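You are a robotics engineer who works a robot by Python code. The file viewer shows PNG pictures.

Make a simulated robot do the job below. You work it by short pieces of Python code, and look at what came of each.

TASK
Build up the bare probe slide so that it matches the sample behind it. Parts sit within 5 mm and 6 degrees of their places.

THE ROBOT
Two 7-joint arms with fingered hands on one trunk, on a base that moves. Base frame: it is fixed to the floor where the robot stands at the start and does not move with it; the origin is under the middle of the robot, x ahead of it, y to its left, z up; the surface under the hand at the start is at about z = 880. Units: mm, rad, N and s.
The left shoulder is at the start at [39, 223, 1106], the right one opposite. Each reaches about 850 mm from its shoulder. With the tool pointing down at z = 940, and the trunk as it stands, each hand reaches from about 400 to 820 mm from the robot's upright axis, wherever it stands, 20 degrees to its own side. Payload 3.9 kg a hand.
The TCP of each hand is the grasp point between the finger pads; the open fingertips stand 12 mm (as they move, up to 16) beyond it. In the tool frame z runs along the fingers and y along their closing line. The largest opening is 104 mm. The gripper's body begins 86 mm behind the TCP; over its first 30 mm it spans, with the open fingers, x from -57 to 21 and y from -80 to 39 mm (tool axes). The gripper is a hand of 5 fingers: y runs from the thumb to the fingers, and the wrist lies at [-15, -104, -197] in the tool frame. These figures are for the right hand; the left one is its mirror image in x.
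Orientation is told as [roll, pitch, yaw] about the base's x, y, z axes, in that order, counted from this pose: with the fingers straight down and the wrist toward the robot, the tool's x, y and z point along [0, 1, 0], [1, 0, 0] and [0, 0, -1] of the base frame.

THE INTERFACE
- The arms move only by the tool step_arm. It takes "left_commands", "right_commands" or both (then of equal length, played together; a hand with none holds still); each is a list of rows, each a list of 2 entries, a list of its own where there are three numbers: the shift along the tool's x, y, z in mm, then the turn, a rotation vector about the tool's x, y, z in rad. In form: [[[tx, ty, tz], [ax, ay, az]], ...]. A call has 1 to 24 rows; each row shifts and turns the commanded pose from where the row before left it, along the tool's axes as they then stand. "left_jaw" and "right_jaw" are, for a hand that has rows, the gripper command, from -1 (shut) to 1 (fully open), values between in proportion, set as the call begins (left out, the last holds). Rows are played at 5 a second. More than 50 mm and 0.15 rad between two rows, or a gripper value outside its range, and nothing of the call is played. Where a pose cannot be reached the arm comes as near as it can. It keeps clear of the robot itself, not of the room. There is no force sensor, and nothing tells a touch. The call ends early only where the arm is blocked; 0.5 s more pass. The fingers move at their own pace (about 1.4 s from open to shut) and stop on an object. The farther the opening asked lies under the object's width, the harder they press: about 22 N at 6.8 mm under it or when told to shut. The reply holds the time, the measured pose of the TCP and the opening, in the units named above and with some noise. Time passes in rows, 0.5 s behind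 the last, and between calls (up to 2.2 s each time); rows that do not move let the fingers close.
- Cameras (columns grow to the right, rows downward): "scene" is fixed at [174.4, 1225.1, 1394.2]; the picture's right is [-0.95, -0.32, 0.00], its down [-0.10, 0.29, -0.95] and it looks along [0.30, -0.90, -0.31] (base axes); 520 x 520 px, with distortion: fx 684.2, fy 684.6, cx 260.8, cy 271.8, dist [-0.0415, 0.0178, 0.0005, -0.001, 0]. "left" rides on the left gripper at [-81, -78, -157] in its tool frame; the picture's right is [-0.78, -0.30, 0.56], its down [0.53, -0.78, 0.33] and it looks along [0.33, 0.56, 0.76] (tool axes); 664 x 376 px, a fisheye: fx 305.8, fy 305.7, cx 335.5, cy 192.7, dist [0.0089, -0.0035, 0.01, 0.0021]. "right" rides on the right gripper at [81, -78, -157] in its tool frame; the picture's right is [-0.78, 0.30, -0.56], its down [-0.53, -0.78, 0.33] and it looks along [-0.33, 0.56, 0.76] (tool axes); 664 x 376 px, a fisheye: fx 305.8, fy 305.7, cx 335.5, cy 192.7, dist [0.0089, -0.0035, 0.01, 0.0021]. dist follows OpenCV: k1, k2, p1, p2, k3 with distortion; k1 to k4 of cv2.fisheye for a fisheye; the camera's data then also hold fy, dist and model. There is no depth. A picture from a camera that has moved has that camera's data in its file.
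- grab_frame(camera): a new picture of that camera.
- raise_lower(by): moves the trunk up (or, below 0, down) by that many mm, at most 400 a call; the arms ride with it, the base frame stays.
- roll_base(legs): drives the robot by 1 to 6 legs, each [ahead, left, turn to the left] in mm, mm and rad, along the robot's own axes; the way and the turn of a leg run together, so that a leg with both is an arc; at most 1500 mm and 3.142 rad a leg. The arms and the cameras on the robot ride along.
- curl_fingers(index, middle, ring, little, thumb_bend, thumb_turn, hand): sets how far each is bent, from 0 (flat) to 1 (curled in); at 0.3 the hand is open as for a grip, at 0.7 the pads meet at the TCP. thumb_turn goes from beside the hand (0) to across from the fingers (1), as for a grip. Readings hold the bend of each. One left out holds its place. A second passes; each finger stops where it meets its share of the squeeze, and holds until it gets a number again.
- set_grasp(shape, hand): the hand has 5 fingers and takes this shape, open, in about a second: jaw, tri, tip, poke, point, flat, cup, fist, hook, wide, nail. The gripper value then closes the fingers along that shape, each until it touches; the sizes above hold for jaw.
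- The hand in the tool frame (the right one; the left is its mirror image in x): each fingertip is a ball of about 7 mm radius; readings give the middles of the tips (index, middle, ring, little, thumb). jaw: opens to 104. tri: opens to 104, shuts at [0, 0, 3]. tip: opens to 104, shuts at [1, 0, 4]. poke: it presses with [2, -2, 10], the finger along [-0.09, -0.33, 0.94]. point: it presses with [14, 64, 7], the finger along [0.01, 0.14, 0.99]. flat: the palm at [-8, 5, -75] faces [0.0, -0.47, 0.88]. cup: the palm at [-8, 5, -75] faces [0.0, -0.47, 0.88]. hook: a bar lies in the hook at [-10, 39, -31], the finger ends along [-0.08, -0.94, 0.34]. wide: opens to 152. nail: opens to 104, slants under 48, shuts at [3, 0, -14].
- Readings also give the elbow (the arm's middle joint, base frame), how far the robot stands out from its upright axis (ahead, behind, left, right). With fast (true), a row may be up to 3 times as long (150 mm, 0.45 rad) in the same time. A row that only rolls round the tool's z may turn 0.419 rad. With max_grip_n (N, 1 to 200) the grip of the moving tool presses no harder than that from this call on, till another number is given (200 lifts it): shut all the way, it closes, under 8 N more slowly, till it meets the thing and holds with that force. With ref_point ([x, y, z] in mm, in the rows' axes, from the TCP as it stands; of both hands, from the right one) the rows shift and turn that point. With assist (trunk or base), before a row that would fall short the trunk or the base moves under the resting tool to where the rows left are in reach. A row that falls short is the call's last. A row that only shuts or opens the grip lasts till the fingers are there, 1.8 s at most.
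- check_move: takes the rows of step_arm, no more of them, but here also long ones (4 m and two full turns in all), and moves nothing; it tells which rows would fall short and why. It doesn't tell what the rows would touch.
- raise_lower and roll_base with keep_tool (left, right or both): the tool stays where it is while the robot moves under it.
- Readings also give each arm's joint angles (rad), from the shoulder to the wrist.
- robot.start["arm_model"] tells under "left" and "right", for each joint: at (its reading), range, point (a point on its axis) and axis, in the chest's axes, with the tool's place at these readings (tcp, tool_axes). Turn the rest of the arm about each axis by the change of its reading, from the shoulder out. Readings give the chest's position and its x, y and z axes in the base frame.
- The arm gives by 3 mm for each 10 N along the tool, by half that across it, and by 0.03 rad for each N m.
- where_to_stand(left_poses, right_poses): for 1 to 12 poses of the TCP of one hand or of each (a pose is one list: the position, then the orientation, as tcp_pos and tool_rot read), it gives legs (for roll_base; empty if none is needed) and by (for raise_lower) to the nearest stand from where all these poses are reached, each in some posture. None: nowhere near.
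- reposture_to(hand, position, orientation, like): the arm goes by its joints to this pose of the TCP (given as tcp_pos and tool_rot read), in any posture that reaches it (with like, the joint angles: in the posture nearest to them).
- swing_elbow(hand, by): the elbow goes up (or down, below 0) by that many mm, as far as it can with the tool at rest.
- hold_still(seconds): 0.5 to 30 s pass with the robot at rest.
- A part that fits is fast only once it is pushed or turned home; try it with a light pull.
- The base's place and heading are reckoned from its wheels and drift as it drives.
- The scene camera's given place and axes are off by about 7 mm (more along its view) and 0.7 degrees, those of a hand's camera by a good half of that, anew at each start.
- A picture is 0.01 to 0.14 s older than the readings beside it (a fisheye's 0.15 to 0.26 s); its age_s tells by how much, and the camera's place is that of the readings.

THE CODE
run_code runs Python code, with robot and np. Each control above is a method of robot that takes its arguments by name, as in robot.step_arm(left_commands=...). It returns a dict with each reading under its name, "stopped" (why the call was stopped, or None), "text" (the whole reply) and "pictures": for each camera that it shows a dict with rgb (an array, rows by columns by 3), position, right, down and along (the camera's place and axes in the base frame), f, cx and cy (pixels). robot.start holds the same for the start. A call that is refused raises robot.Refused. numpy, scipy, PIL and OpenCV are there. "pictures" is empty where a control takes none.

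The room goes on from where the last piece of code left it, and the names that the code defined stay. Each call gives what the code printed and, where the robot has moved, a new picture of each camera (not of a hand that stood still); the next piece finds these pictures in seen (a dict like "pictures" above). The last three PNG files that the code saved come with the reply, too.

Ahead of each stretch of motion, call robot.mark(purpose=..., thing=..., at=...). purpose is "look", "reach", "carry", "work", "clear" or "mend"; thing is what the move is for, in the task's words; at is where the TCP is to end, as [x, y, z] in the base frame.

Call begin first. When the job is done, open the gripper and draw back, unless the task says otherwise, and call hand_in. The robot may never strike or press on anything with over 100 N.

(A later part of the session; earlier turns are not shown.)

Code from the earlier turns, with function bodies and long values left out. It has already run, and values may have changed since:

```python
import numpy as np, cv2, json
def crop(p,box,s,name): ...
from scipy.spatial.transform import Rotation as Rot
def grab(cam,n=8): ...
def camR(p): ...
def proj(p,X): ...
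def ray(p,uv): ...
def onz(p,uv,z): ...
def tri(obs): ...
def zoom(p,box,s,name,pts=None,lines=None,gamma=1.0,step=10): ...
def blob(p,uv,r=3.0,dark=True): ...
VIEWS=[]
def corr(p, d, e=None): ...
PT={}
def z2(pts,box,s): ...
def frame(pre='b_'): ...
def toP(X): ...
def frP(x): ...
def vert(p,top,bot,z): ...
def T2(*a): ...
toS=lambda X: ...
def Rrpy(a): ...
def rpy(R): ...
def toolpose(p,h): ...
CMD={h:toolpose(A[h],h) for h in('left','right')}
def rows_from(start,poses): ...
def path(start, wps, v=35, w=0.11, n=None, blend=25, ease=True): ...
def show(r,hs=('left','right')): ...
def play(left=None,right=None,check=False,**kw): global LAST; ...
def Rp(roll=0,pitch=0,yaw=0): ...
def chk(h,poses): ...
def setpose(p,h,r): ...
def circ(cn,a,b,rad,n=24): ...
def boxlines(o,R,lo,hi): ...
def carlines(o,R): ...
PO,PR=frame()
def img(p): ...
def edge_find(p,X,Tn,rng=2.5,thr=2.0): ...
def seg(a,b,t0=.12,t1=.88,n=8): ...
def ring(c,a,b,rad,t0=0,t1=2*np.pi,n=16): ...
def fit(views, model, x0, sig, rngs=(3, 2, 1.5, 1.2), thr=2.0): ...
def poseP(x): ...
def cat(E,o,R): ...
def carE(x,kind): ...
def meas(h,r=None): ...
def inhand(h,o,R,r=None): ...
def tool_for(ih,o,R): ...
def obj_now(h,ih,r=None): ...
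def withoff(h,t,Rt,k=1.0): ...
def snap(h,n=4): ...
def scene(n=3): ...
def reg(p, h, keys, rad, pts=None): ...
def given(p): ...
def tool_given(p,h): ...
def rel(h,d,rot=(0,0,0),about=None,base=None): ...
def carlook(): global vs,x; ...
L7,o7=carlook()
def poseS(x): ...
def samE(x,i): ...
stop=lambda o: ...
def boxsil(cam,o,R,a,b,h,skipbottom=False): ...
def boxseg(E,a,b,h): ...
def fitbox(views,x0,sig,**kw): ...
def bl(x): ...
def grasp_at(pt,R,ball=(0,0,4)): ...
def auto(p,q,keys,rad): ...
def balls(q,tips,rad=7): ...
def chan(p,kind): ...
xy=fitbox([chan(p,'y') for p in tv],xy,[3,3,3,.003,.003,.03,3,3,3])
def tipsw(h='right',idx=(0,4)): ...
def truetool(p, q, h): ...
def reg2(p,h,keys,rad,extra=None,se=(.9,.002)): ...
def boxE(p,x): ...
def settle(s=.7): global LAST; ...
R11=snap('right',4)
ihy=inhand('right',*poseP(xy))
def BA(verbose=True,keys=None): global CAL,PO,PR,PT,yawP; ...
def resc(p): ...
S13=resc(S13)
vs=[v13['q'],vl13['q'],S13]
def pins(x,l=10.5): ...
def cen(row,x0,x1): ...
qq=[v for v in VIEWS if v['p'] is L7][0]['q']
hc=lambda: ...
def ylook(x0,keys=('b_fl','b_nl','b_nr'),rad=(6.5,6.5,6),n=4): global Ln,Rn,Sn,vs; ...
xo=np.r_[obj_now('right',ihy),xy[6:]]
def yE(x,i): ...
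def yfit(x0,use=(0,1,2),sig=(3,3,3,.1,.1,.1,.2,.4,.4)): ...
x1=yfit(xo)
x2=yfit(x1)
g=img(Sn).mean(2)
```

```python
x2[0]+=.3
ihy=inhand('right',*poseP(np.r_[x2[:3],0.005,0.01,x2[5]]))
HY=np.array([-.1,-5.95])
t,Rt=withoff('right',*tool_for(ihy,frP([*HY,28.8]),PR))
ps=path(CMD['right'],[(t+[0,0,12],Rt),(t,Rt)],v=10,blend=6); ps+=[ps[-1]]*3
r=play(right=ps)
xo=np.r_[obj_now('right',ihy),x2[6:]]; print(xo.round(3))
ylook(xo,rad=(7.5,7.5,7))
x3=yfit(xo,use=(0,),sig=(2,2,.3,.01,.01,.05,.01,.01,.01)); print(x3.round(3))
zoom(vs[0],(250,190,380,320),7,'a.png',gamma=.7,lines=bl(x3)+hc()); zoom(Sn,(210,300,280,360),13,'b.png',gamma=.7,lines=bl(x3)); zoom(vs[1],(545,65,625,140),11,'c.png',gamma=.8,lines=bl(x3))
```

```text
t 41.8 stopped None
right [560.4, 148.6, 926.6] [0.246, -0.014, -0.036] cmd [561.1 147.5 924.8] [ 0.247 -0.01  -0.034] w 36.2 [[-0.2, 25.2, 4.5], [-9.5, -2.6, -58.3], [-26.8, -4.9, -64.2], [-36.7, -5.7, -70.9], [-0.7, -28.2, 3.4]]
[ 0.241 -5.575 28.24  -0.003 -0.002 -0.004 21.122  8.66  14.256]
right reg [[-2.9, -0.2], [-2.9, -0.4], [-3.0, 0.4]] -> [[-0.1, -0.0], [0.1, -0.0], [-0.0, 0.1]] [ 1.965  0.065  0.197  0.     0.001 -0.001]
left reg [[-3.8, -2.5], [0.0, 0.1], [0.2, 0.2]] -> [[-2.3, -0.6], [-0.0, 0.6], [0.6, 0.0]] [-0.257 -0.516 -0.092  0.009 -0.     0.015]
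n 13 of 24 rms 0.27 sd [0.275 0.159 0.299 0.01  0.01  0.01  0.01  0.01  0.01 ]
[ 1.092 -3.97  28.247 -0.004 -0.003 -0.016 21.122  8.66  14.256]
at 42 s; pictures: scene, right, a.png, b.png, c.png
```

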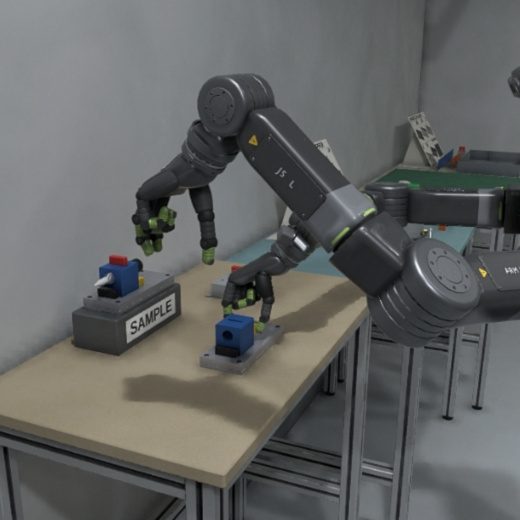

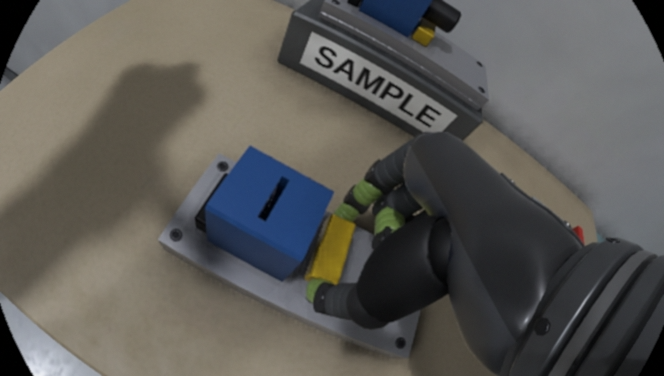

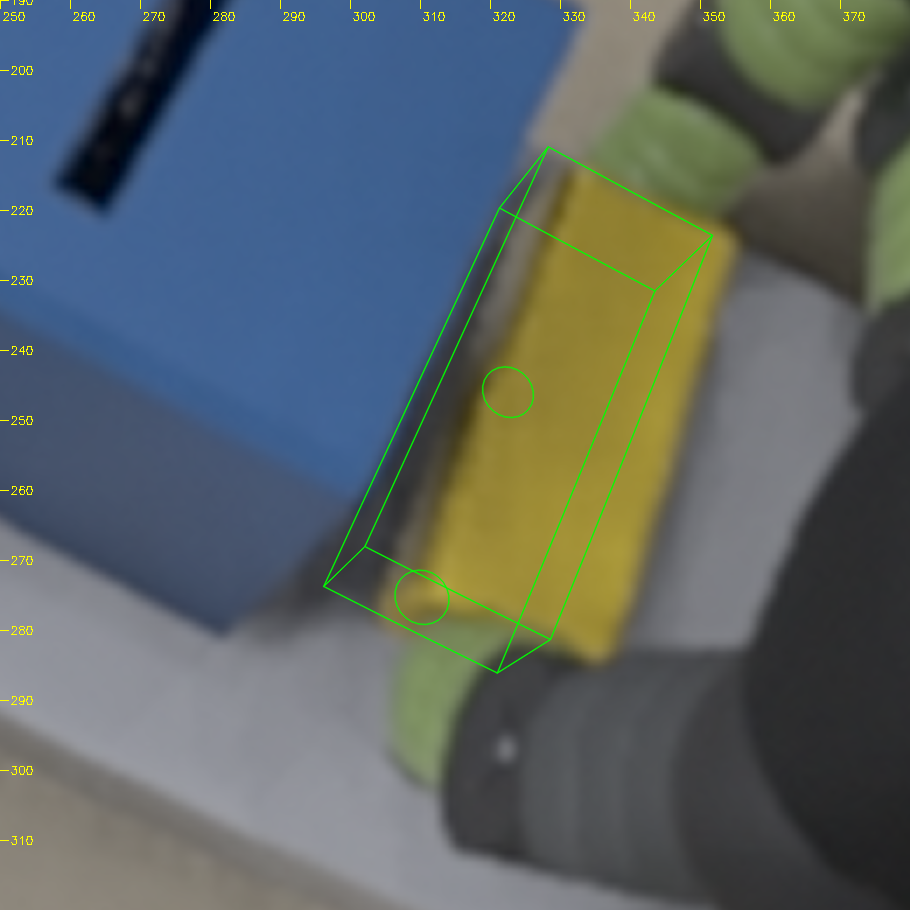

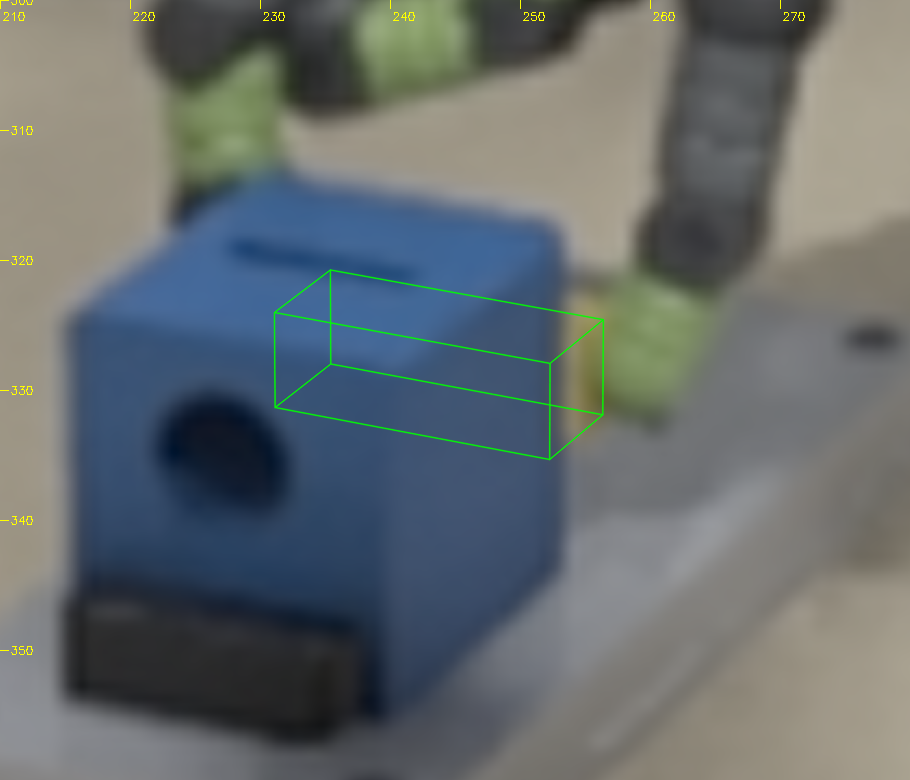

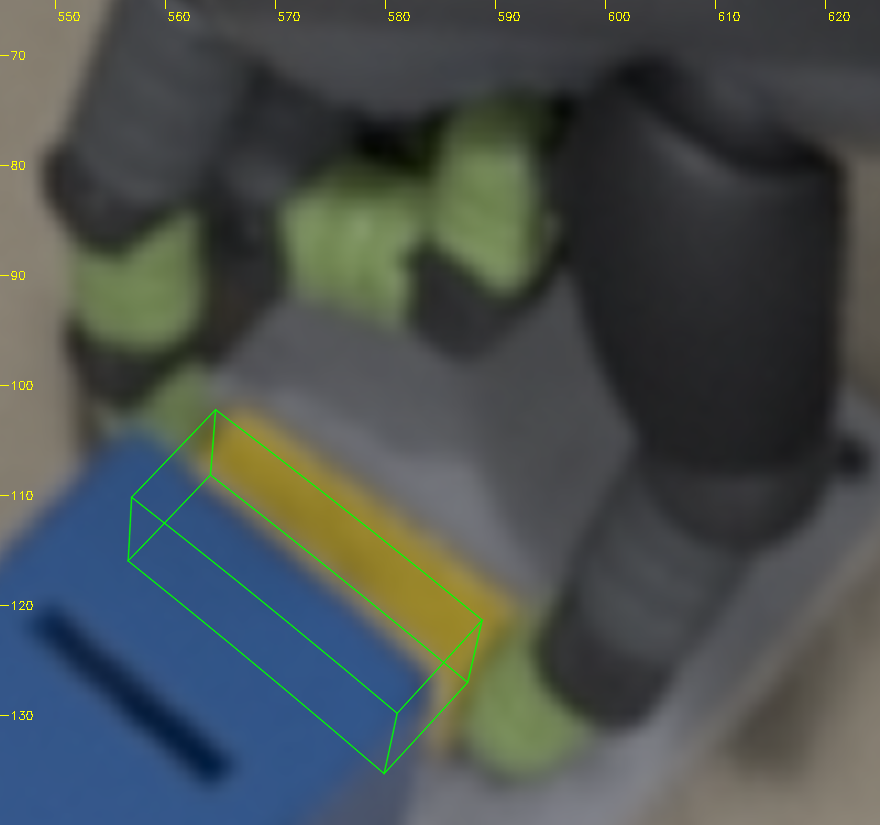

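```python
t,Rt=truetool(Rn,vs[0],'right'); print(t,meas('right')[0],tool_given(Rn,'right')[0])
def yR(x0,sig=(2,2,.3,.01,.01,.05,.01,.01,.01)):
    return yfit(x0,use=(0,),sig=sig)
x0=xo.copy(); x0[1]=-7.6; x0[5]=.04
x3=yR(x0); print(x3.round(3))
settle(.6)
def ylook(keys=('b_fl','b_nl','b_nr'),rad=(7.5,7.5,7),n=4):
    global vs,Rn,Ln,Sn
    Rn=snap('right',n); Ln=snap('left',3); Sn=scene(3)
    qr,_=reg2(Rn,'right',list(keys),list(rad)); ql,_=reg2(Ln,'left',['b_nl','b_fl'],[3.5]*2,se=(.5,.001))
    vs=[qr,ql,Sn]
ylook(); t,Rt=truetool(Rn,vs[0],'right'); print(t,meas('right')[0],tool_given(Rn,'right')[0])
x4=yR(x3); print(x4.round(3))
zoom(vs[0],(250,190,380,320),7,'a.png',gamma=.7,lines=bl(x4)+hc()); zoom(vs[1],(545,65,625,140),11,'c.png',gamma=.8,lines=bl(x4))
```

```text
[561.02924963 146.6254714  927.17567582] [560.4 148.6 926.6] [559.33581583 147.37583723 927.87295204]
n 14 of 24 rms 0.13 sd [0.257 0.108 0.299 0.01  0.01  0.007 0.01  0.01  0.01 ]
[ 1.232 -7.819 28.253 -0.004 -0.003  0.063 21.123  8.66  14.256]
t 42.4 stopped None
right [560.4, 148.6, 926.7] [0.246, -0.014, -0.036] cmd [561.1 147.5 924.8] [ 0.247 -0.01  -0.034] w 36.2 [[-0.2, 25.2, 4.5], [-9.5, -2.6, -58.3], [-26.8, -4.9, -64.2], [-36.7, -5.7, -70.9], [-0.7, -28.2, 3.4]]
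right reg [[-2.9, -0.2], [-2.8, -0.4], [-3.1, 0.4]] -> [[-0.2, -0.0], [0.2, -0.1], [-0.0, 0.1]] [ 2.032  0.052  0.099  0.     0.001 -0.001]
left reg [[-0.0, 0.1], [0.1, 0.1]] -> [[-0.0, -0.0], [0.0, 0.0]] [-0.021 -0.062 -0.017  0.    -0.    -0.   ]
[561.00032179 146.58724389 927.38412061] [560.4 148.6 926.7] [559.34310452 147.37646877 927.97614461]
n 14 of 24 rms 0.14 sd [0.259 0.108 0.299 0.01  0.01  0.007 0.01  0.01  0.01 ]
[ 1.356 -7.926 28.256 -0.005 -0.004  0.065 21.123  8.66  14.256]
at 42 s; pictures: scene, a.png, c.png
```

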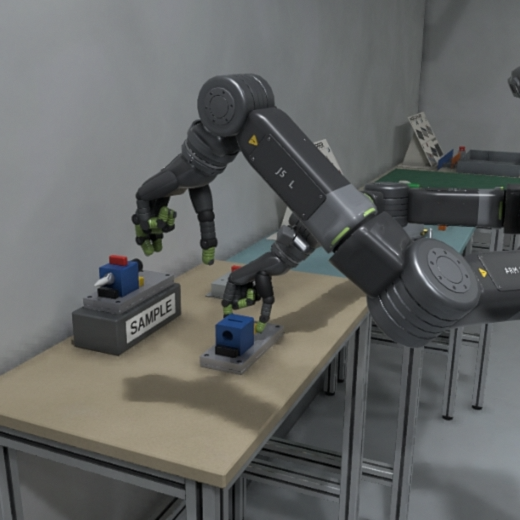

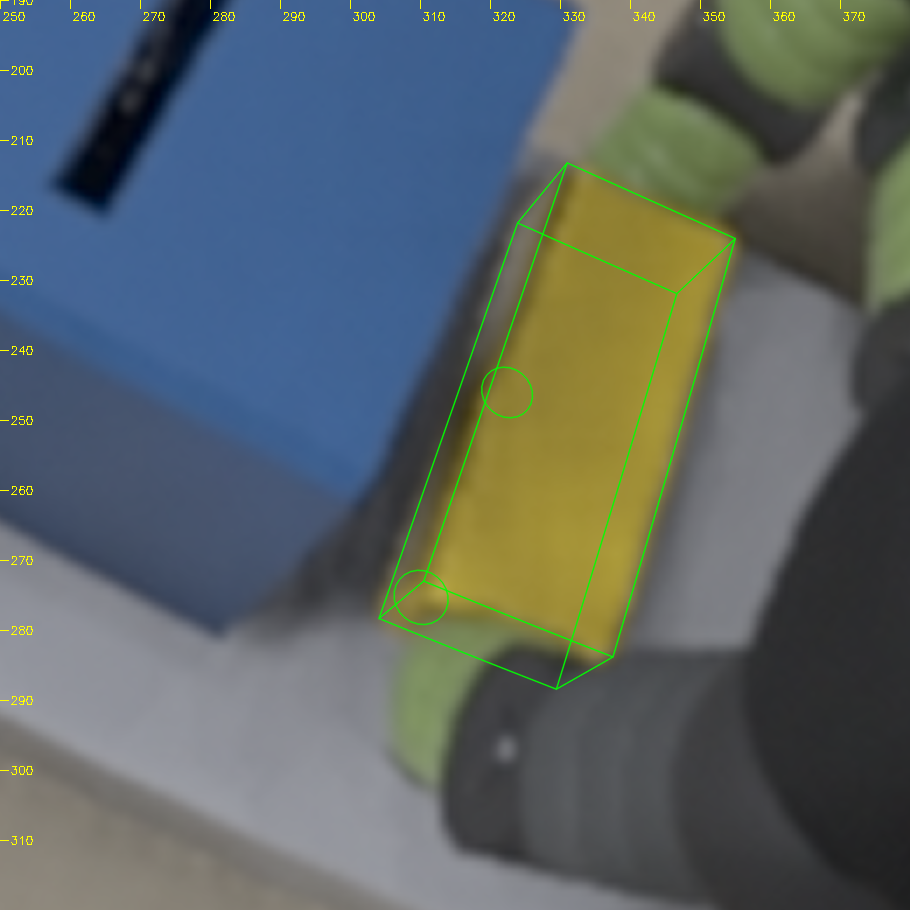

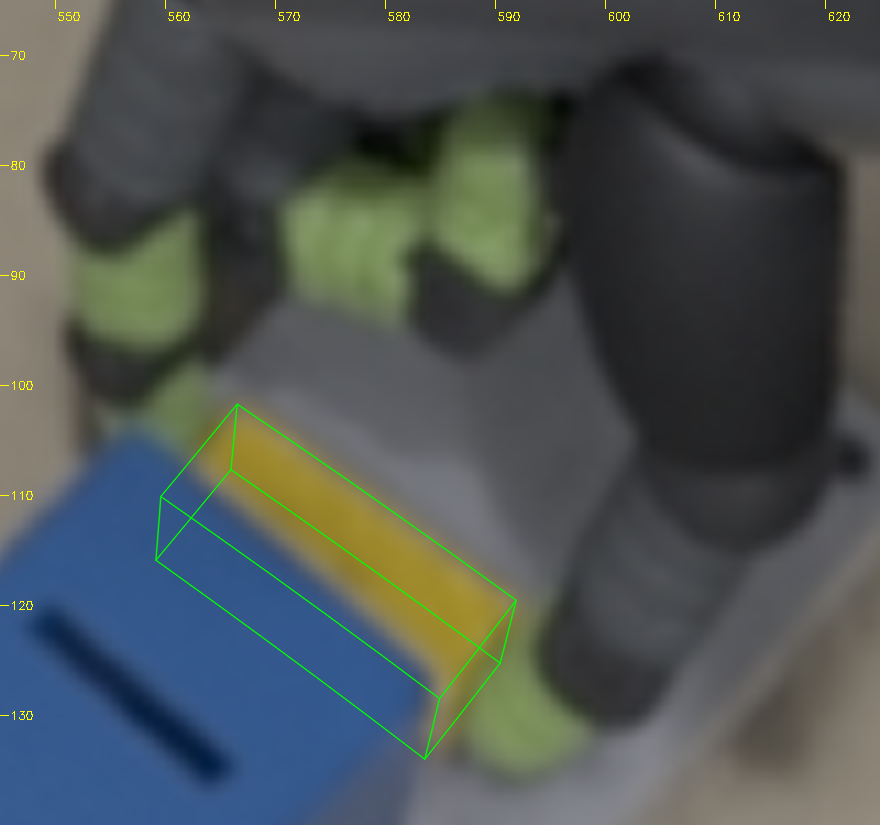

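```python
def trim(h,xm,target,rot=(0,0,0),n=2,still=3):
    d=np.array(target,float)-xm[:3]; rv=np.array(rot,float)
    ps=[rel(h,d*k,rv*k,about=frP(xm[:3])) for k in np.arange(1,n+1)/n]
    return ps+[ps[-1]]*still
x4[2]=28.9; x4=yR(x4,sig=(2,2,.05,.005,.005,.05,.01,.01,.01)); print(x4.round(3))
t,Rt=truetool(Rn,vs[0],'right'); o,R=poseP(x4); ihy=(Rt.T@(o-t),Rt.T@R); print(ihy[0])
r=play(right=trim('right',x4,[*HY,27.8],[0,0,-x4[5]]))
def ymeas():
    ylook(); t,Rt=truetool(Rn,vs[0],'right'); print('true',t.round(1),'read',meas('right')[0])
    x0=np.r_[toP(t+Rt@ihy[0]),Rot.from_matrix(PR.T@Rt@ihy[1]).as_rotvec(),x4[6:]]; print('by hand',x0[:6].round(3))
    x=yR(x0,sig=(2,2,.1,.005,.005,.05,.01,.01,.01)); print('fit',x[:6].round(3))
    zoom(vs[0],(250,190,380,320),7,'a.png',gamma=.7,lines=bl(x)+hc()); zoom(vs[1],(545,65,625,140),11,'c.png',gamma=.8,lines=bl(x)); return x
x5=ymeas()
```

```text
n 14 of 24 rms 0.11 sd [0.15  0.068 0.05  0.005 0.005 0.006 0.01  0.01  0.01 ]
[ 0.963 -7.737 28.9   -0.006 -0.004  0.066 21.122  8.66  14.256]
[ 2.56002743 -3.52644097 -3.33446896]
t 43.5 stopped None
right [560.6, 148.4, 925.8] [0.246, -0.012, -0.101] cmd [560.2 149.1 923.7] [ 0.247 -0.01  -0.101] w 36.3 [[-0.2, 25.2, 4.5], [-9.5, -2.6, -58.3], [-26.8, -4.9, -64.2], [-36.7, -5.7, -70.9], [0.2, -29.1, 2.9]]
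right reg [[-0.4, 0.1], [0.0, -0.3], [-1.1, -0.0]] -> [[-0.1, -0.0], [0.2, -0.0], [-0.0, 0.1]] [ 0.445 -0.099 -0.671  0.     0.    -0.001]
left reg [[0.3, 0.4], [0.3, 0.4]] -> [[-0.0, 0.0], [0.1, 0.0]] [-0.174 -0.277  0.096  0.    -0.    -0.   ]
true [560.4 148.1 926.6] read [560.6 148.4 925.8]
by hand [ 0.375 -6.052 28.104 -0.005 -0.002  0.002]
n 23 of 24 rms 0.26 sd [0.147 0.066 0.1   0.005 0.005 0.006 0.01  0.01  0.01 ]
fit [ 0.448 -5.847 28.106 -0.005 -0.001 -0.011]
at 44 s; pictures: scene, right, a.png, c.png
```

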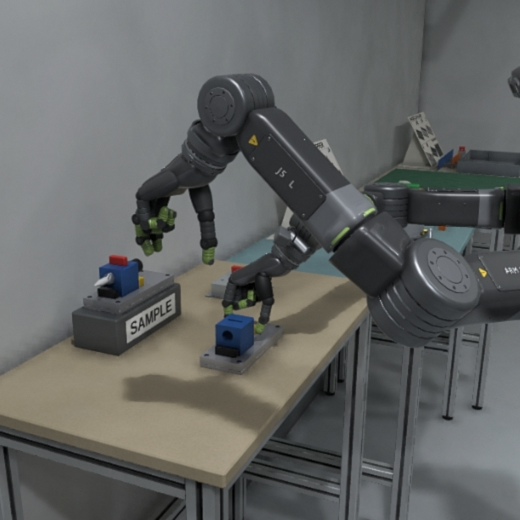

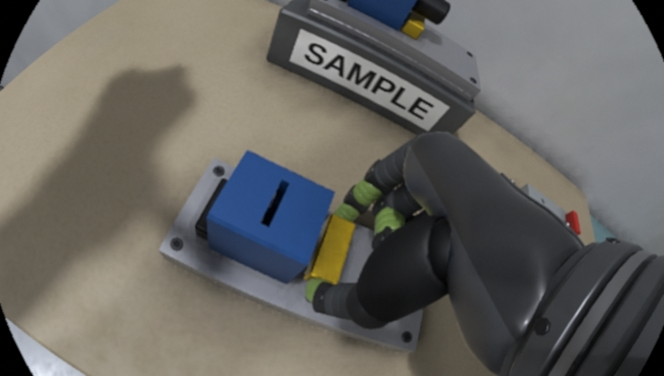

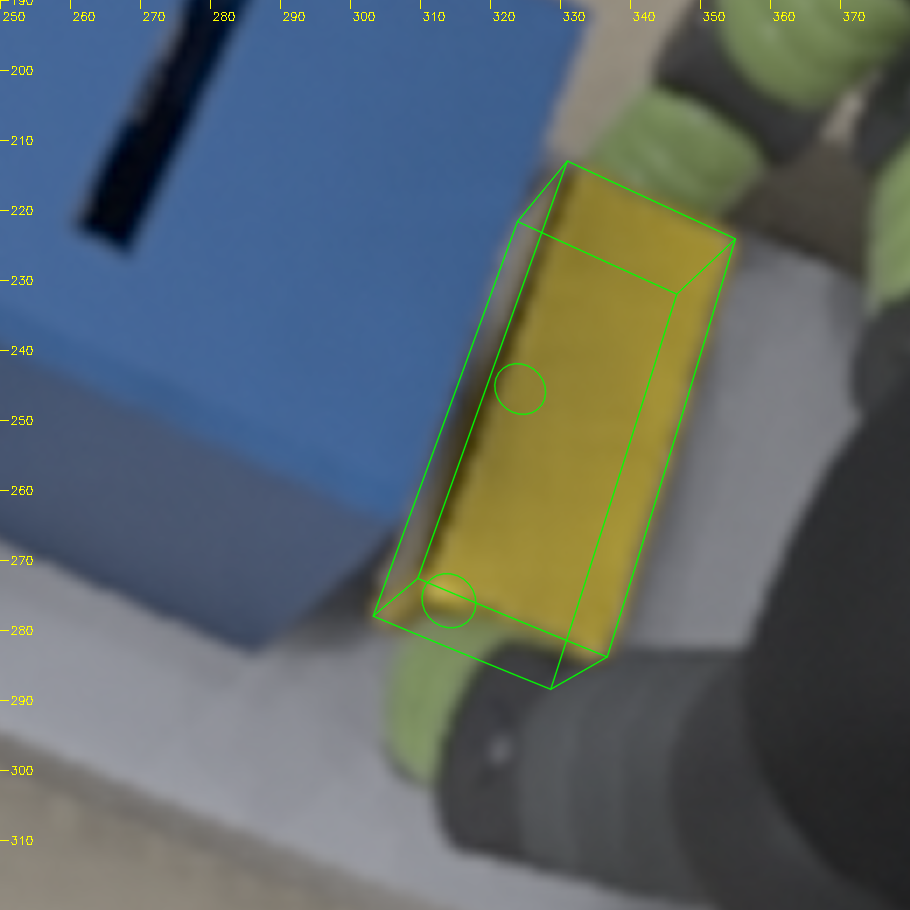

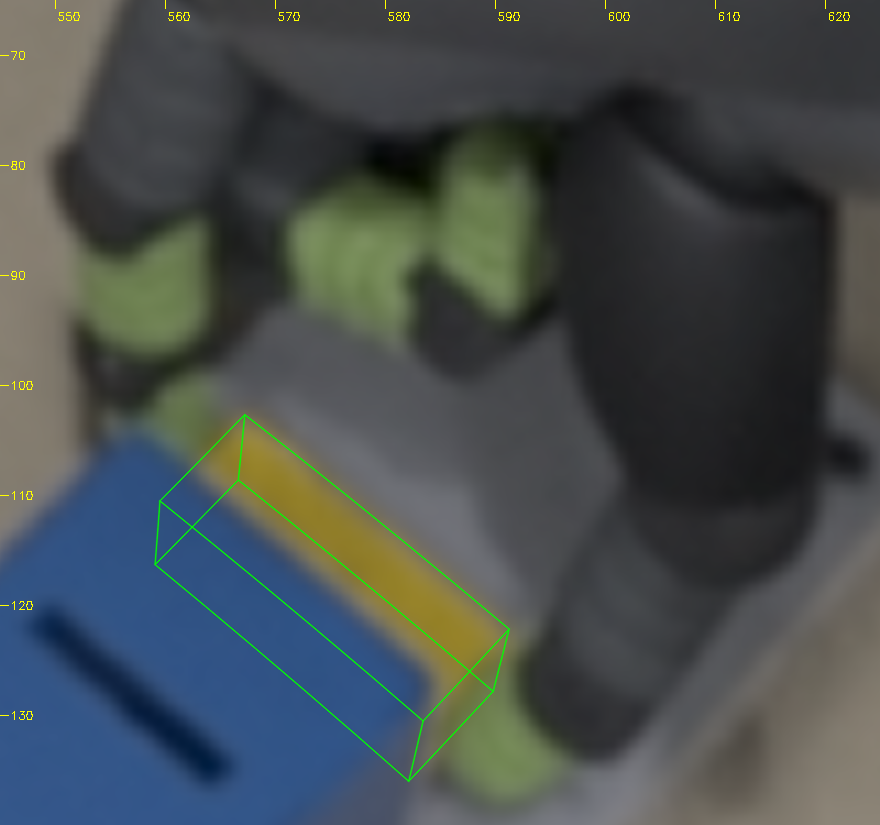

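```python
robot.mark(purpose='work',thing='yellow stop into its holes',at=(meas('right')[0]-[0,0,14]).tolist())
ps=[rel('right',[-.6,0,-.8])]+[rel('right',[-.7,0,-d]) for d in(2,3.3,4.6,6,7)]; ps+=[ps[-1]]*2
r=play(right=ps)
x5=ymeas()
```

```text
t 45.3 stopped None
right [557.6, 149.5, 919.1] [0.246, -0.012, -0.1] cmd [559.5 149.2 916.7] [ 0.247 -0.01  -0.101] w 36.2 [[-0.2, 25.2, 4.5], [-9.5, -2.6, -58.3], [-26.8, -4.9, -64.2], [-36.7, -5.7, -70.9], [0.2, -29.1, 2.9]]
right reg [[-2.1, 1.3], [-2.2, 1.8], [-1.0, 2.4]] -> [[-0.1, -0.0], [0.1, 0.0], [-0.0, 0.1]] [ 0.842 -0.911  1.354  0.001  0.001 -0.001]
left reg [[0.2, 0.3], [0.3, 0.3]] -> [[-0.0, 0.0], [0.1, 0.0]] [-0.147 -0.23   0.064  0.    -0.    -0.   ]
true [559.4 148.7 918.8] read [557.6 149.5 919.1]
by hand [-0.7   -5.525 20.334 -0.005 -0.002  0.002]
n 16 of 24 rms 0.39 sd [0.148 0.076 0.1   0.005 0.005 0.006 0.01  0.01  0.01 ]
fit [-0.544 -5.138 20.334 -0.005 -0.002 -0.015]
at 45 s; pictures: scene, right, a.png, c.png
```

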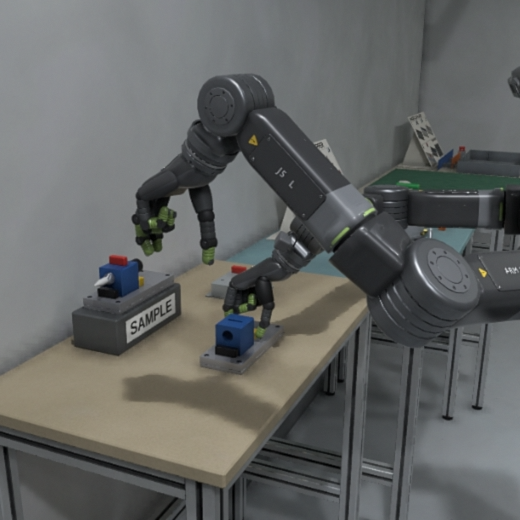

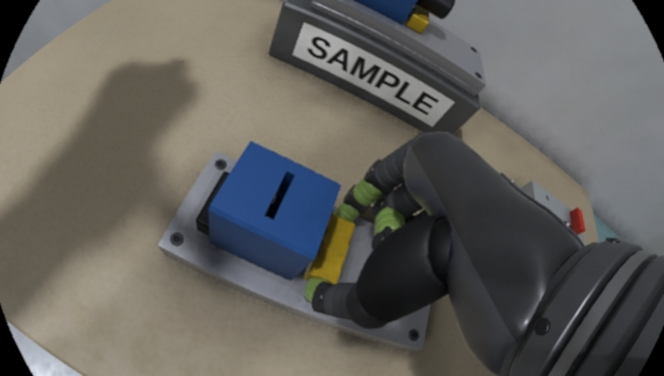

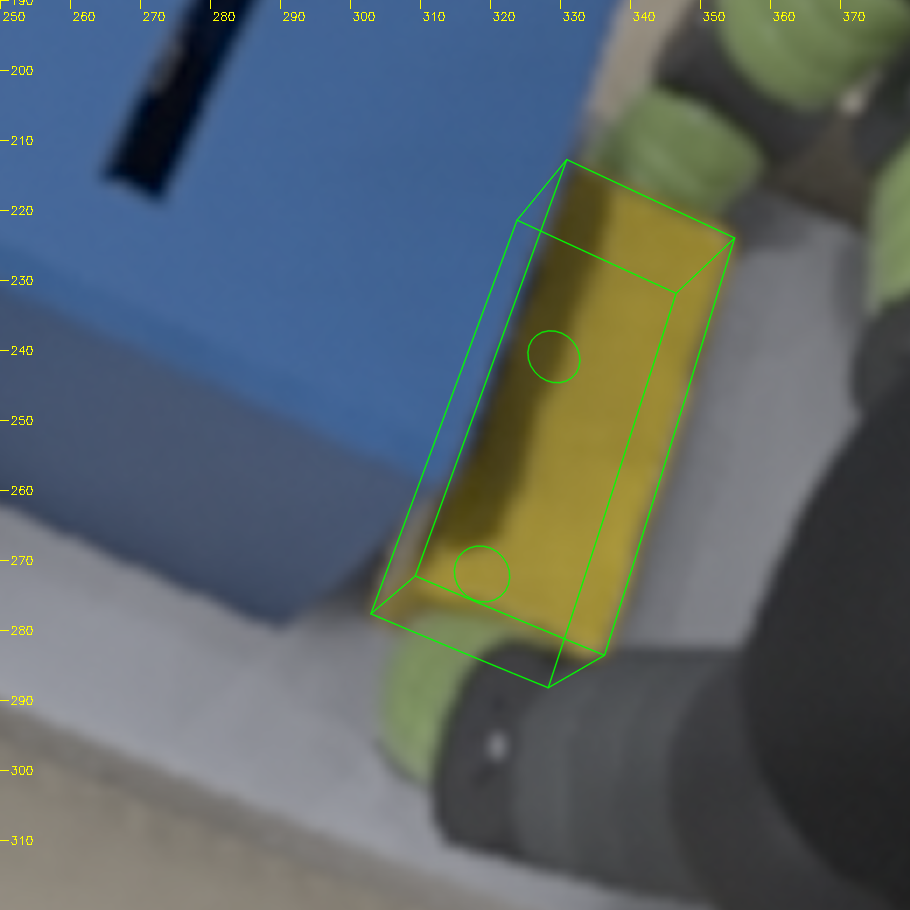

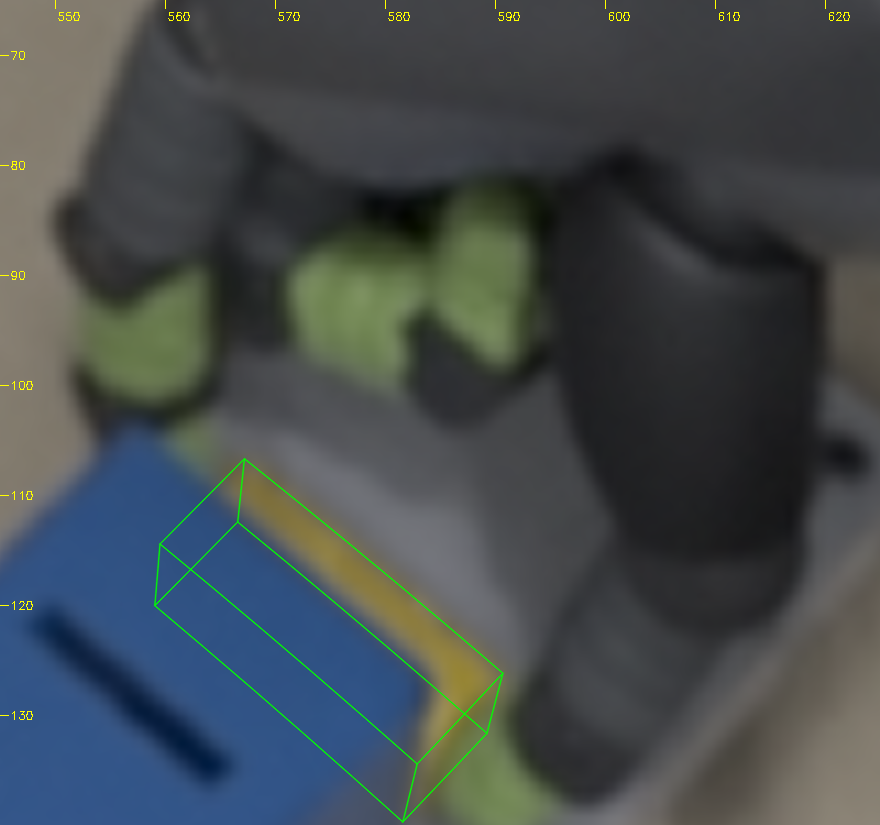

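```python
ps=[rel('right',[.3,-.4,-d]) for d in(1.5,3.5,5.5,7,8.2)]; ps+=[ps[-1]]*2
r=play(right=ps)
x6=ymeas()
zoom(Sn,(210,300,280,360),13,'b.png',gamma=.7,lines=bl(np.r_[HY,14.2,0,0,0,x6[6:]]))
```

```text
t 46.8 stopped None
right [559.2, 148.6, 911.8] [0.247, -0.011, -0.101] cmd [559.7 148.8 908.5] [ 0.247 -0.01  -0.101] w 37.6 [[-0.2, 25.2, 4.5], [-9.5, -2.6, -58.3], [-26.8, -4.9, -64.2], [-36.7, -5.7, -70.9], [0.2, -29.1, 2.9]]
right reg [[-1.1, 1.5], [-0.8, 1.4], [-1.9, 1.4]] -> [[-0.1, -0.0], [0.1, -0.0], [-0.1, 0.1]] [ 0.844 -1.007 -0.498  0.     0.    -0.001]
left reg [[0.0, 0.1], [0.2, -0.0]] -> [[-0.1, 0.0], [0.1, -0.0]] [-0.063 -0.022  0.015 -0.    -0.    -0.   ]
true [560.  148.2 913. ] read [559.2 148.6 911.8]
by hand [-0.035 -5.995 14.573 -0.005 -0.001  0.002]
n 15 of 24 rms 0.07 sd [0.142 0.07  0.1   0.005 0.005 0.006 0.01  0.01  0.01 ]
fit [ 0.102 -5.742 14.572 -0.005 -0.001 -0.004]
at 47 s; pictures: scene, right, a.png, c.png, b.png
```

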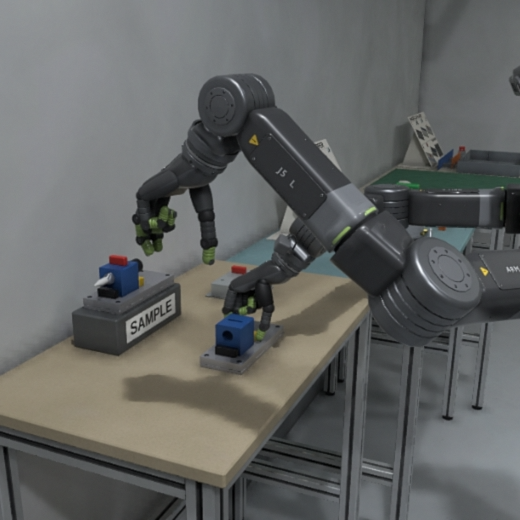

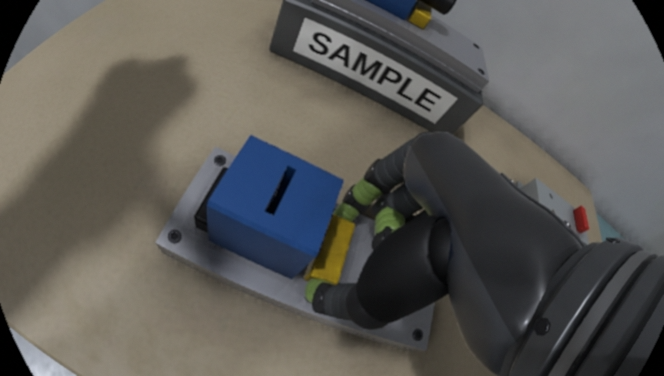

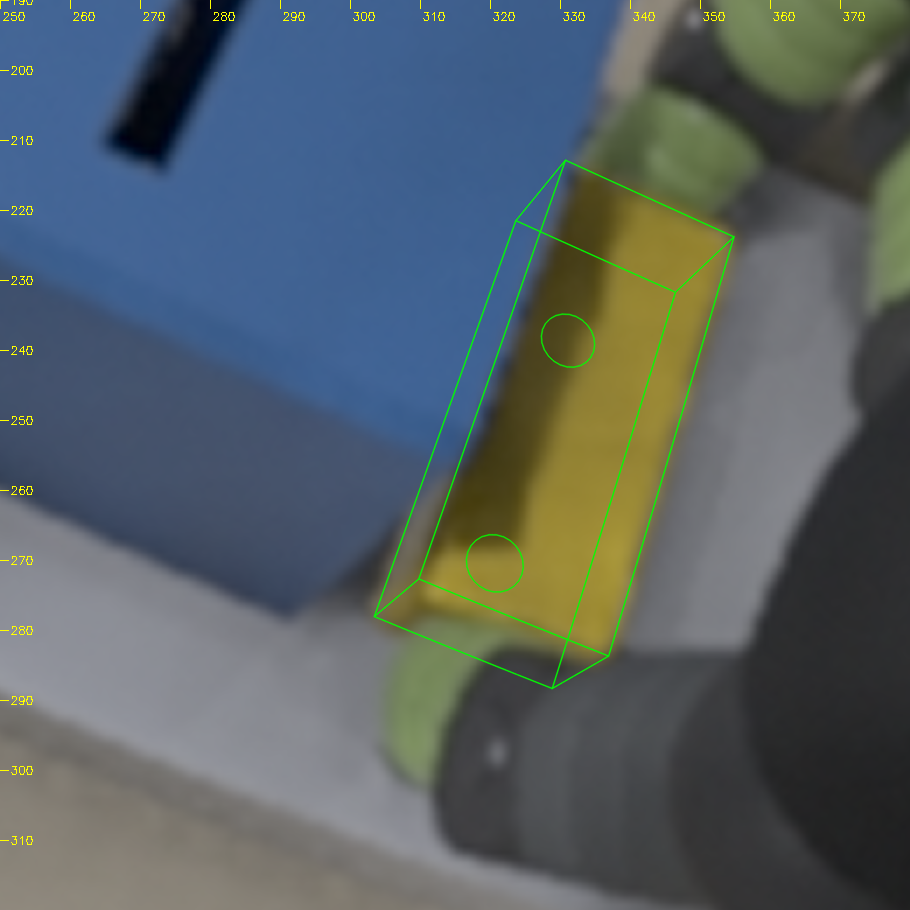

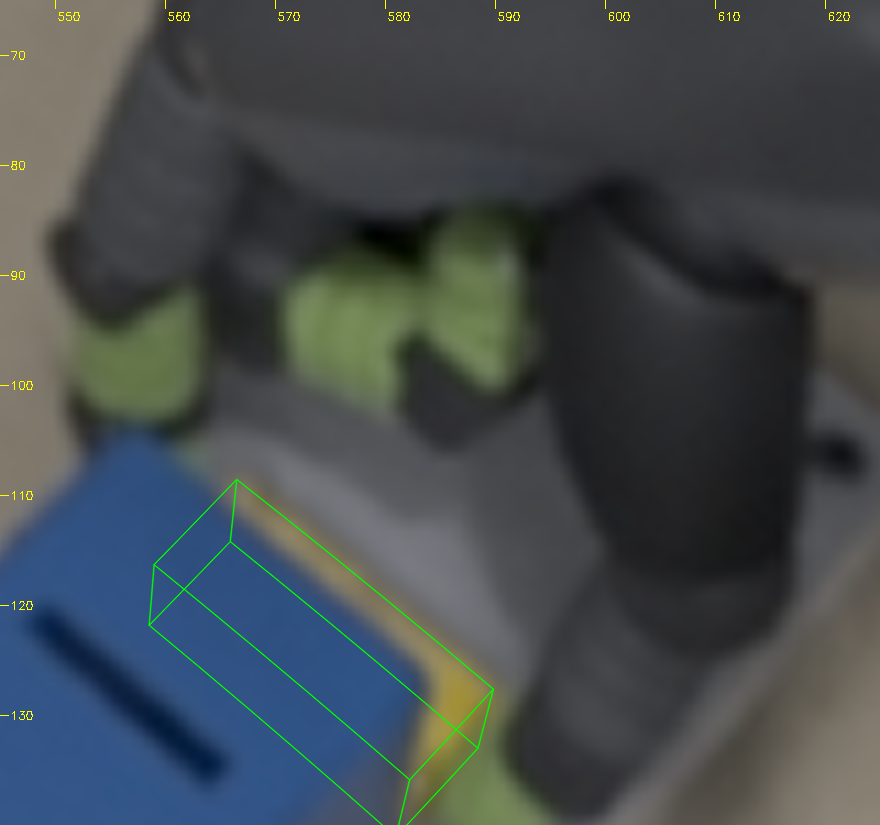

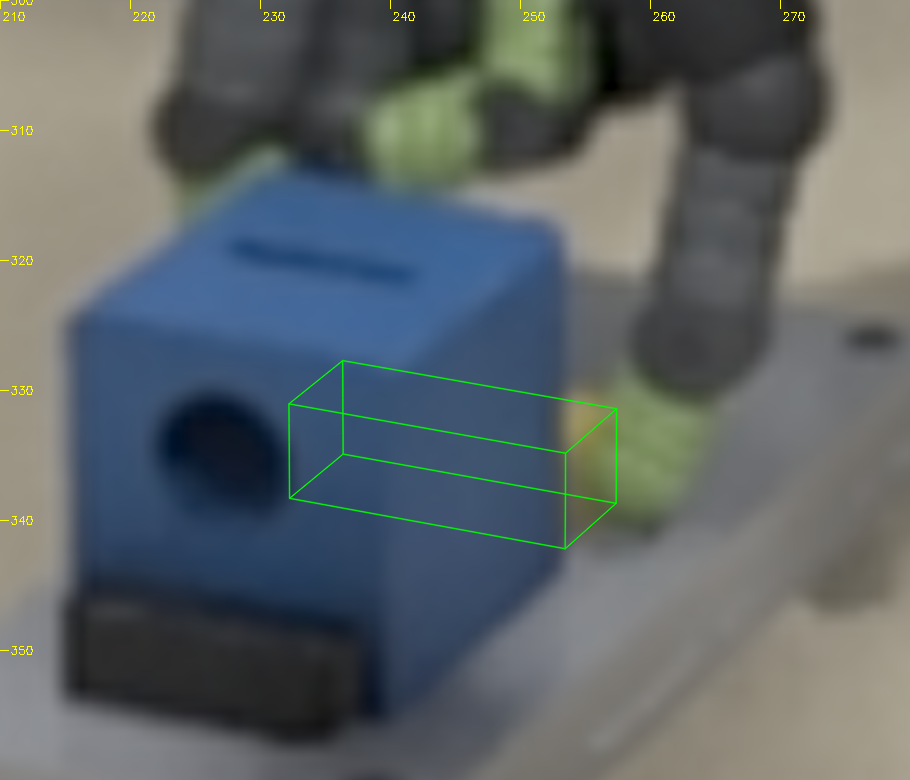

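```python
seatY=CMD['right']
ps=[rel('right',[0,0,-d]) for d in(0,1.5,3,3.5)]; ps+=[ps[-1]]*2
r=play(right=ps,right_jaw=-1,max_grip_n=14)
x7=ymeas()
ps=[rel('right',[0,0,d],base=seatY) for d in(-1,2,4,5)]; ps+=[ps[-1]]*2
r=play(right=ps,right_jaw=-1,max_grip_n=8)
x8=ymeas()
zoom(Sn,(210,300,280,360),13,'b.png',gamma=.7,lines=bl(np.r_[HY,14.2,0,0,0,x6[6:]]))
```

```text
t 48.1 stopped None
right [559.0, 148.8, 911.5] [0.25, -0.009, -0.098] cmd [559.7 148.8 905. ] [ 0.247 -0.01  -0.101] w 37.6 [[-0.2, 25.2, 4.5], [-9.5, -2.6, -58.3], [-24.9, -3.9, -64.2], [-36.7, -5.7, -70.9], [0.2, -28.3, 2.6]]
right reg [[-1.3, 1.6], [-0.9, 1.6], [-1.7, 1.0]] -> [[-0.1, -0.0], [0.1, 0.0], [-0.0, -0.0]] [ 0.858 -1.003 -0.494  0.     0.001  0.   ]
left reg [[0.1, 0.1], [0.2, 0.1]] -> [[-0.0, 0.0], [0.1, 0.0]] [-0.079 -0.096  0.026  0.    -0.    -0.   ]
true [559.8 148.3 912.7] read [559.  148.8 911.5]
by hand [-0.305 -5.908 14.266 -0.001  0.001  0.003]
n 16 of 24 rms 0.27 sd [0.15  0.071 0.1   0.005 0.005 0.006 0.01  0.01  0.01 ]
fit [ 0.423 -5.853 14.271 -0.     0.001 -0.012]
t 49.6 stopped None
right [557.4, 148.4, 914.1] [0.245, -0.013, -0.101] cmd [559.7 148.8 913.5] [ 0.247 -0.01  -0.101] w 36.2 [[0.0, 26.5, 4.1], [-9.5, -2.6, -58.3], [-24.9, -3.9, -64.2], [-36.7, -5.7, -70.9], [0.2, -28.3, 2.6]]
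right reg [[-0.7, 1.5], [-0.8, 2.0], [-0.9, 2.1]] -> [[0.0, -0.2], [0.0, 0.1], [-0.1, 0.1]] [ 0.341 -1.258  0.309  0.     0.    -0.002]
left reg [[0.1, 0.3], [0.1, 0.2]] -> [[-0.0, 0.0], [0.0, -0.0]] [-0.066 -0.164  0.029  0.    -0.    -0.   ]
true [558.7 148.4 914.6] read [557.4 148.4 914.1]
by hand [-1.351 -5.908 16.128 -0.007 -0.003  0.002]
n 16 of 24 rms 0.15 sd [0.148 0.071 0.1   0.005 0.005 0.006 0.01  0.01  0.01 ]
fit [-0.421 -5.475 16.137 -0.005 -0.002 -0.002]
at 50 s; pictures: scene, a.png, c.png, b.png
```

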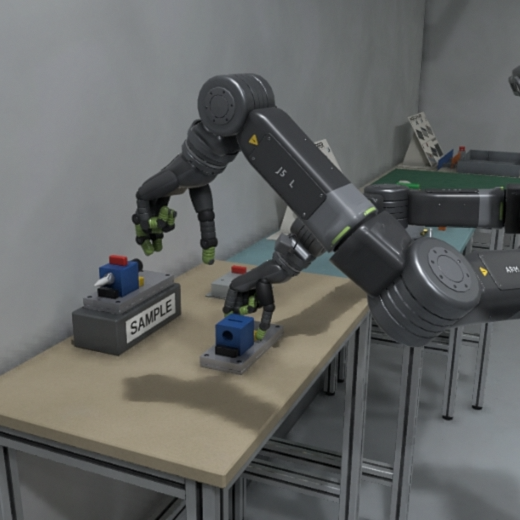

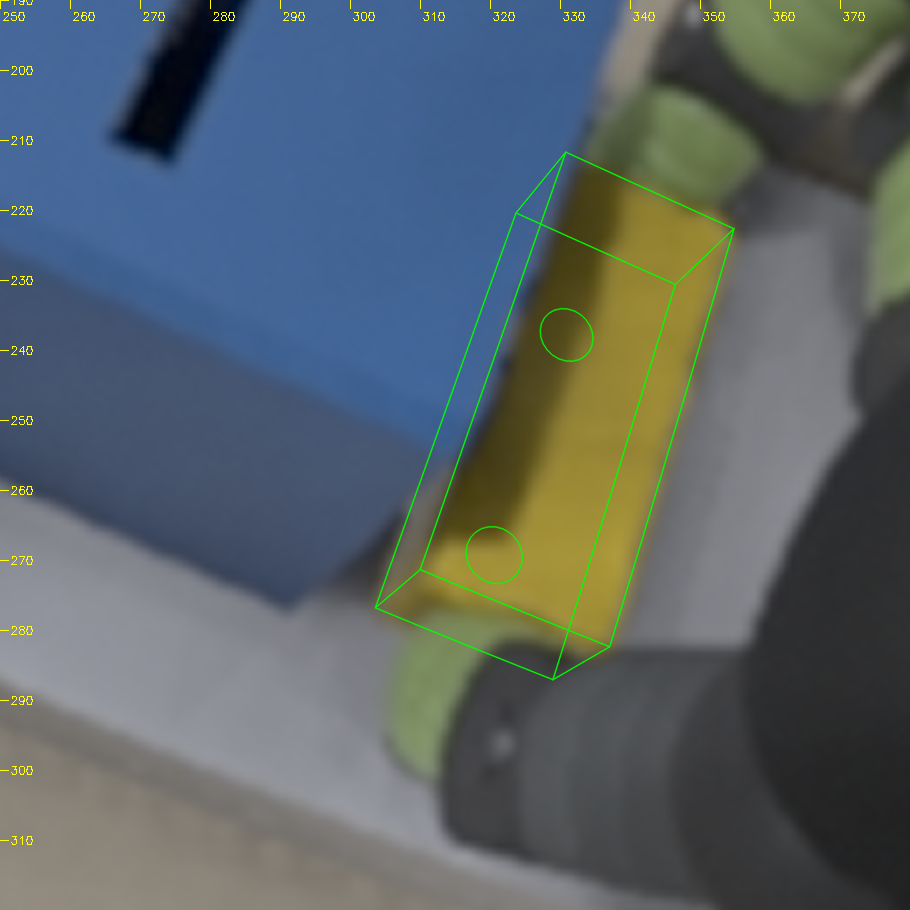

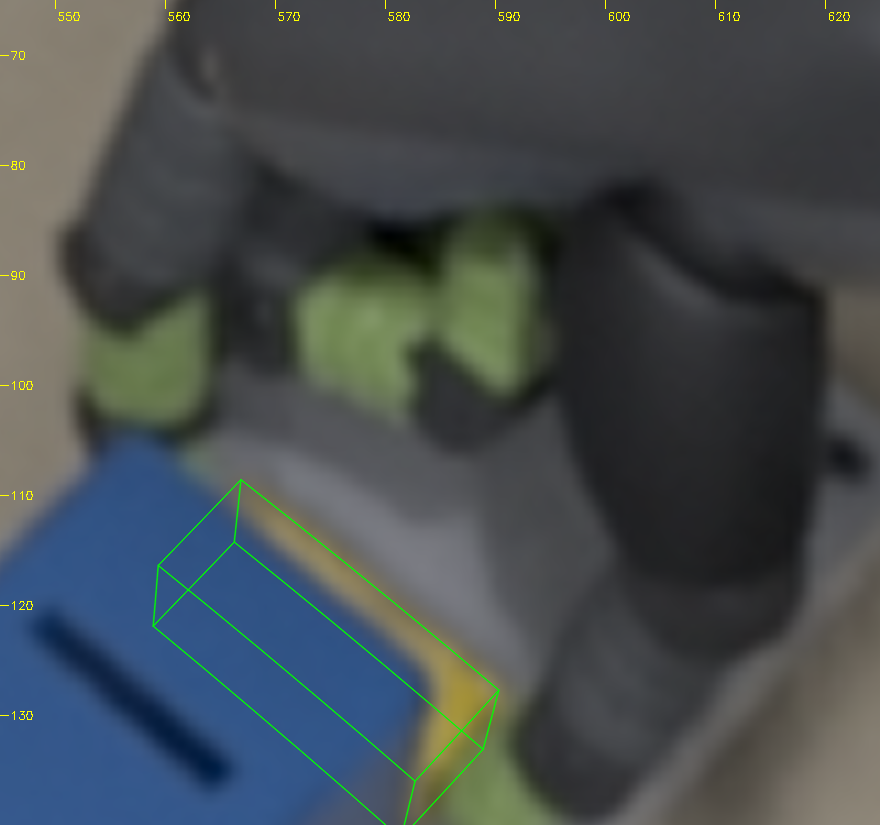

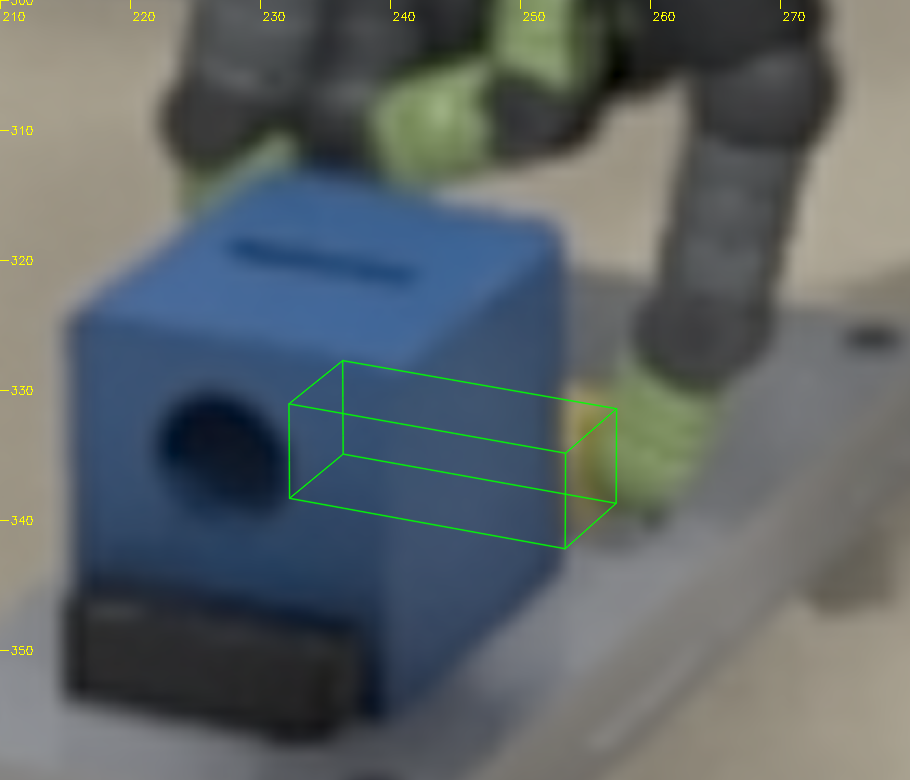

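```python
ps=[rel('right',[0,0,d],base=seatY) for d in(3.5,1,-1,-1.5)]; ps+=[ps[-1]]
r=play(right=ps)
x8=ymeas()
def cylE(cam,o,d,r,s0,s1,n=6,sides=(-1,1),r1=None):
    out=[]
    for sg in sides:
        Pn=[]
        for s,rr in zip(np.linspace(s0,s1,n),np.linspace(r,r if r1 is None else r1,n)):
            c=o+d*s; v=cam['position']-c; v-=d*(v@d); D=np.linalg.norm(v); v/=D; w=np.cross(d,v)
            Pn.append(c+rr*(v*rr/D+sg*w*np.sqrt(1-(rr/D)**2)))
        Pn=np.array(Pn); T_=Pn[-1]-Pn[0]; out.append((Pn,np.tile(T_/np.linalg.norm(T_),(n,1))))
    return out
def problines(o,R,prof):
    return [circ(o-R[:,1]*s,R[:,0],R[:,2],r_) for s,r_ in prof]
prof=[(0,1),(18,5.3),(32,5.3),(44,9.2),(73,9.2),(78,9.2),(103,9.2),(103,13.5),(135,13.5)]
xp=np.r_[toP(PT['ptip']),0,0,0]
gv=lambda p:[v for v in VIEWS if v['p'] is p][0]['q']
zoom(gv(R11),(195,280,420,376),5,'a.png',gamma=.6,lines=problines(*poseP(xp),prof))
zoom(VIEWS[2]['q'],(242,90,345,185),10,'b.png',gamma=.6,lines=problines(*poseP(xp),prof))
zoom(VIEWS[1]['q'],(545,65,640,140),10,'c.png',gamma=.6,lines=problines(*poseP(xp),prof))
```

```text
t 50.9 stopped None
right [557.7, 150.3, 912.9] [0.249, -0.011, -0.098] cmd [559.7 148.8 907. ] [ 0.247 -0.01  -0.101] w 36.8 [[-1.5, 24.3, 3.3], [-9.5, -2.6, -58.3], [-24.9, -3.9, -64.2], [-36.7, -5.7, -70.9], [0.2, -28.3, 2.6]]
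right reg [[-3.1, 0.8], [-3.4, 0.9], [-2.3, 1.6]] -> [[-0.1, 0.0], [0.0, -0.1], [0.0, 0.0]] [ 1.762 -0.418  0.941  0.001  0.001 -0.   ]
left reg [[0.2, 0.4], [0.3, 0.4]] -> [[-0.0, 0.0], [0.1, 0.0]] [-0.14  -0.294  0.057  0.    -0.    -0.   ]
true [559.1 148.6 913. ] read [557.7 150.3 912.9]
by hand [-1.009 -5.707 14.577 -0.002 -0.002  0.004]
n 15 of 24 rms 0.2 sd [0.217 0.071 0.1   0.005 0.005 0.006 0.01  0.01  0.01 ]
fit [-0.106 -5.638 14.578 -0.002 -0.002 -0.008]
at 51 s; pictures: scene, a.png, b.png, c.png
```

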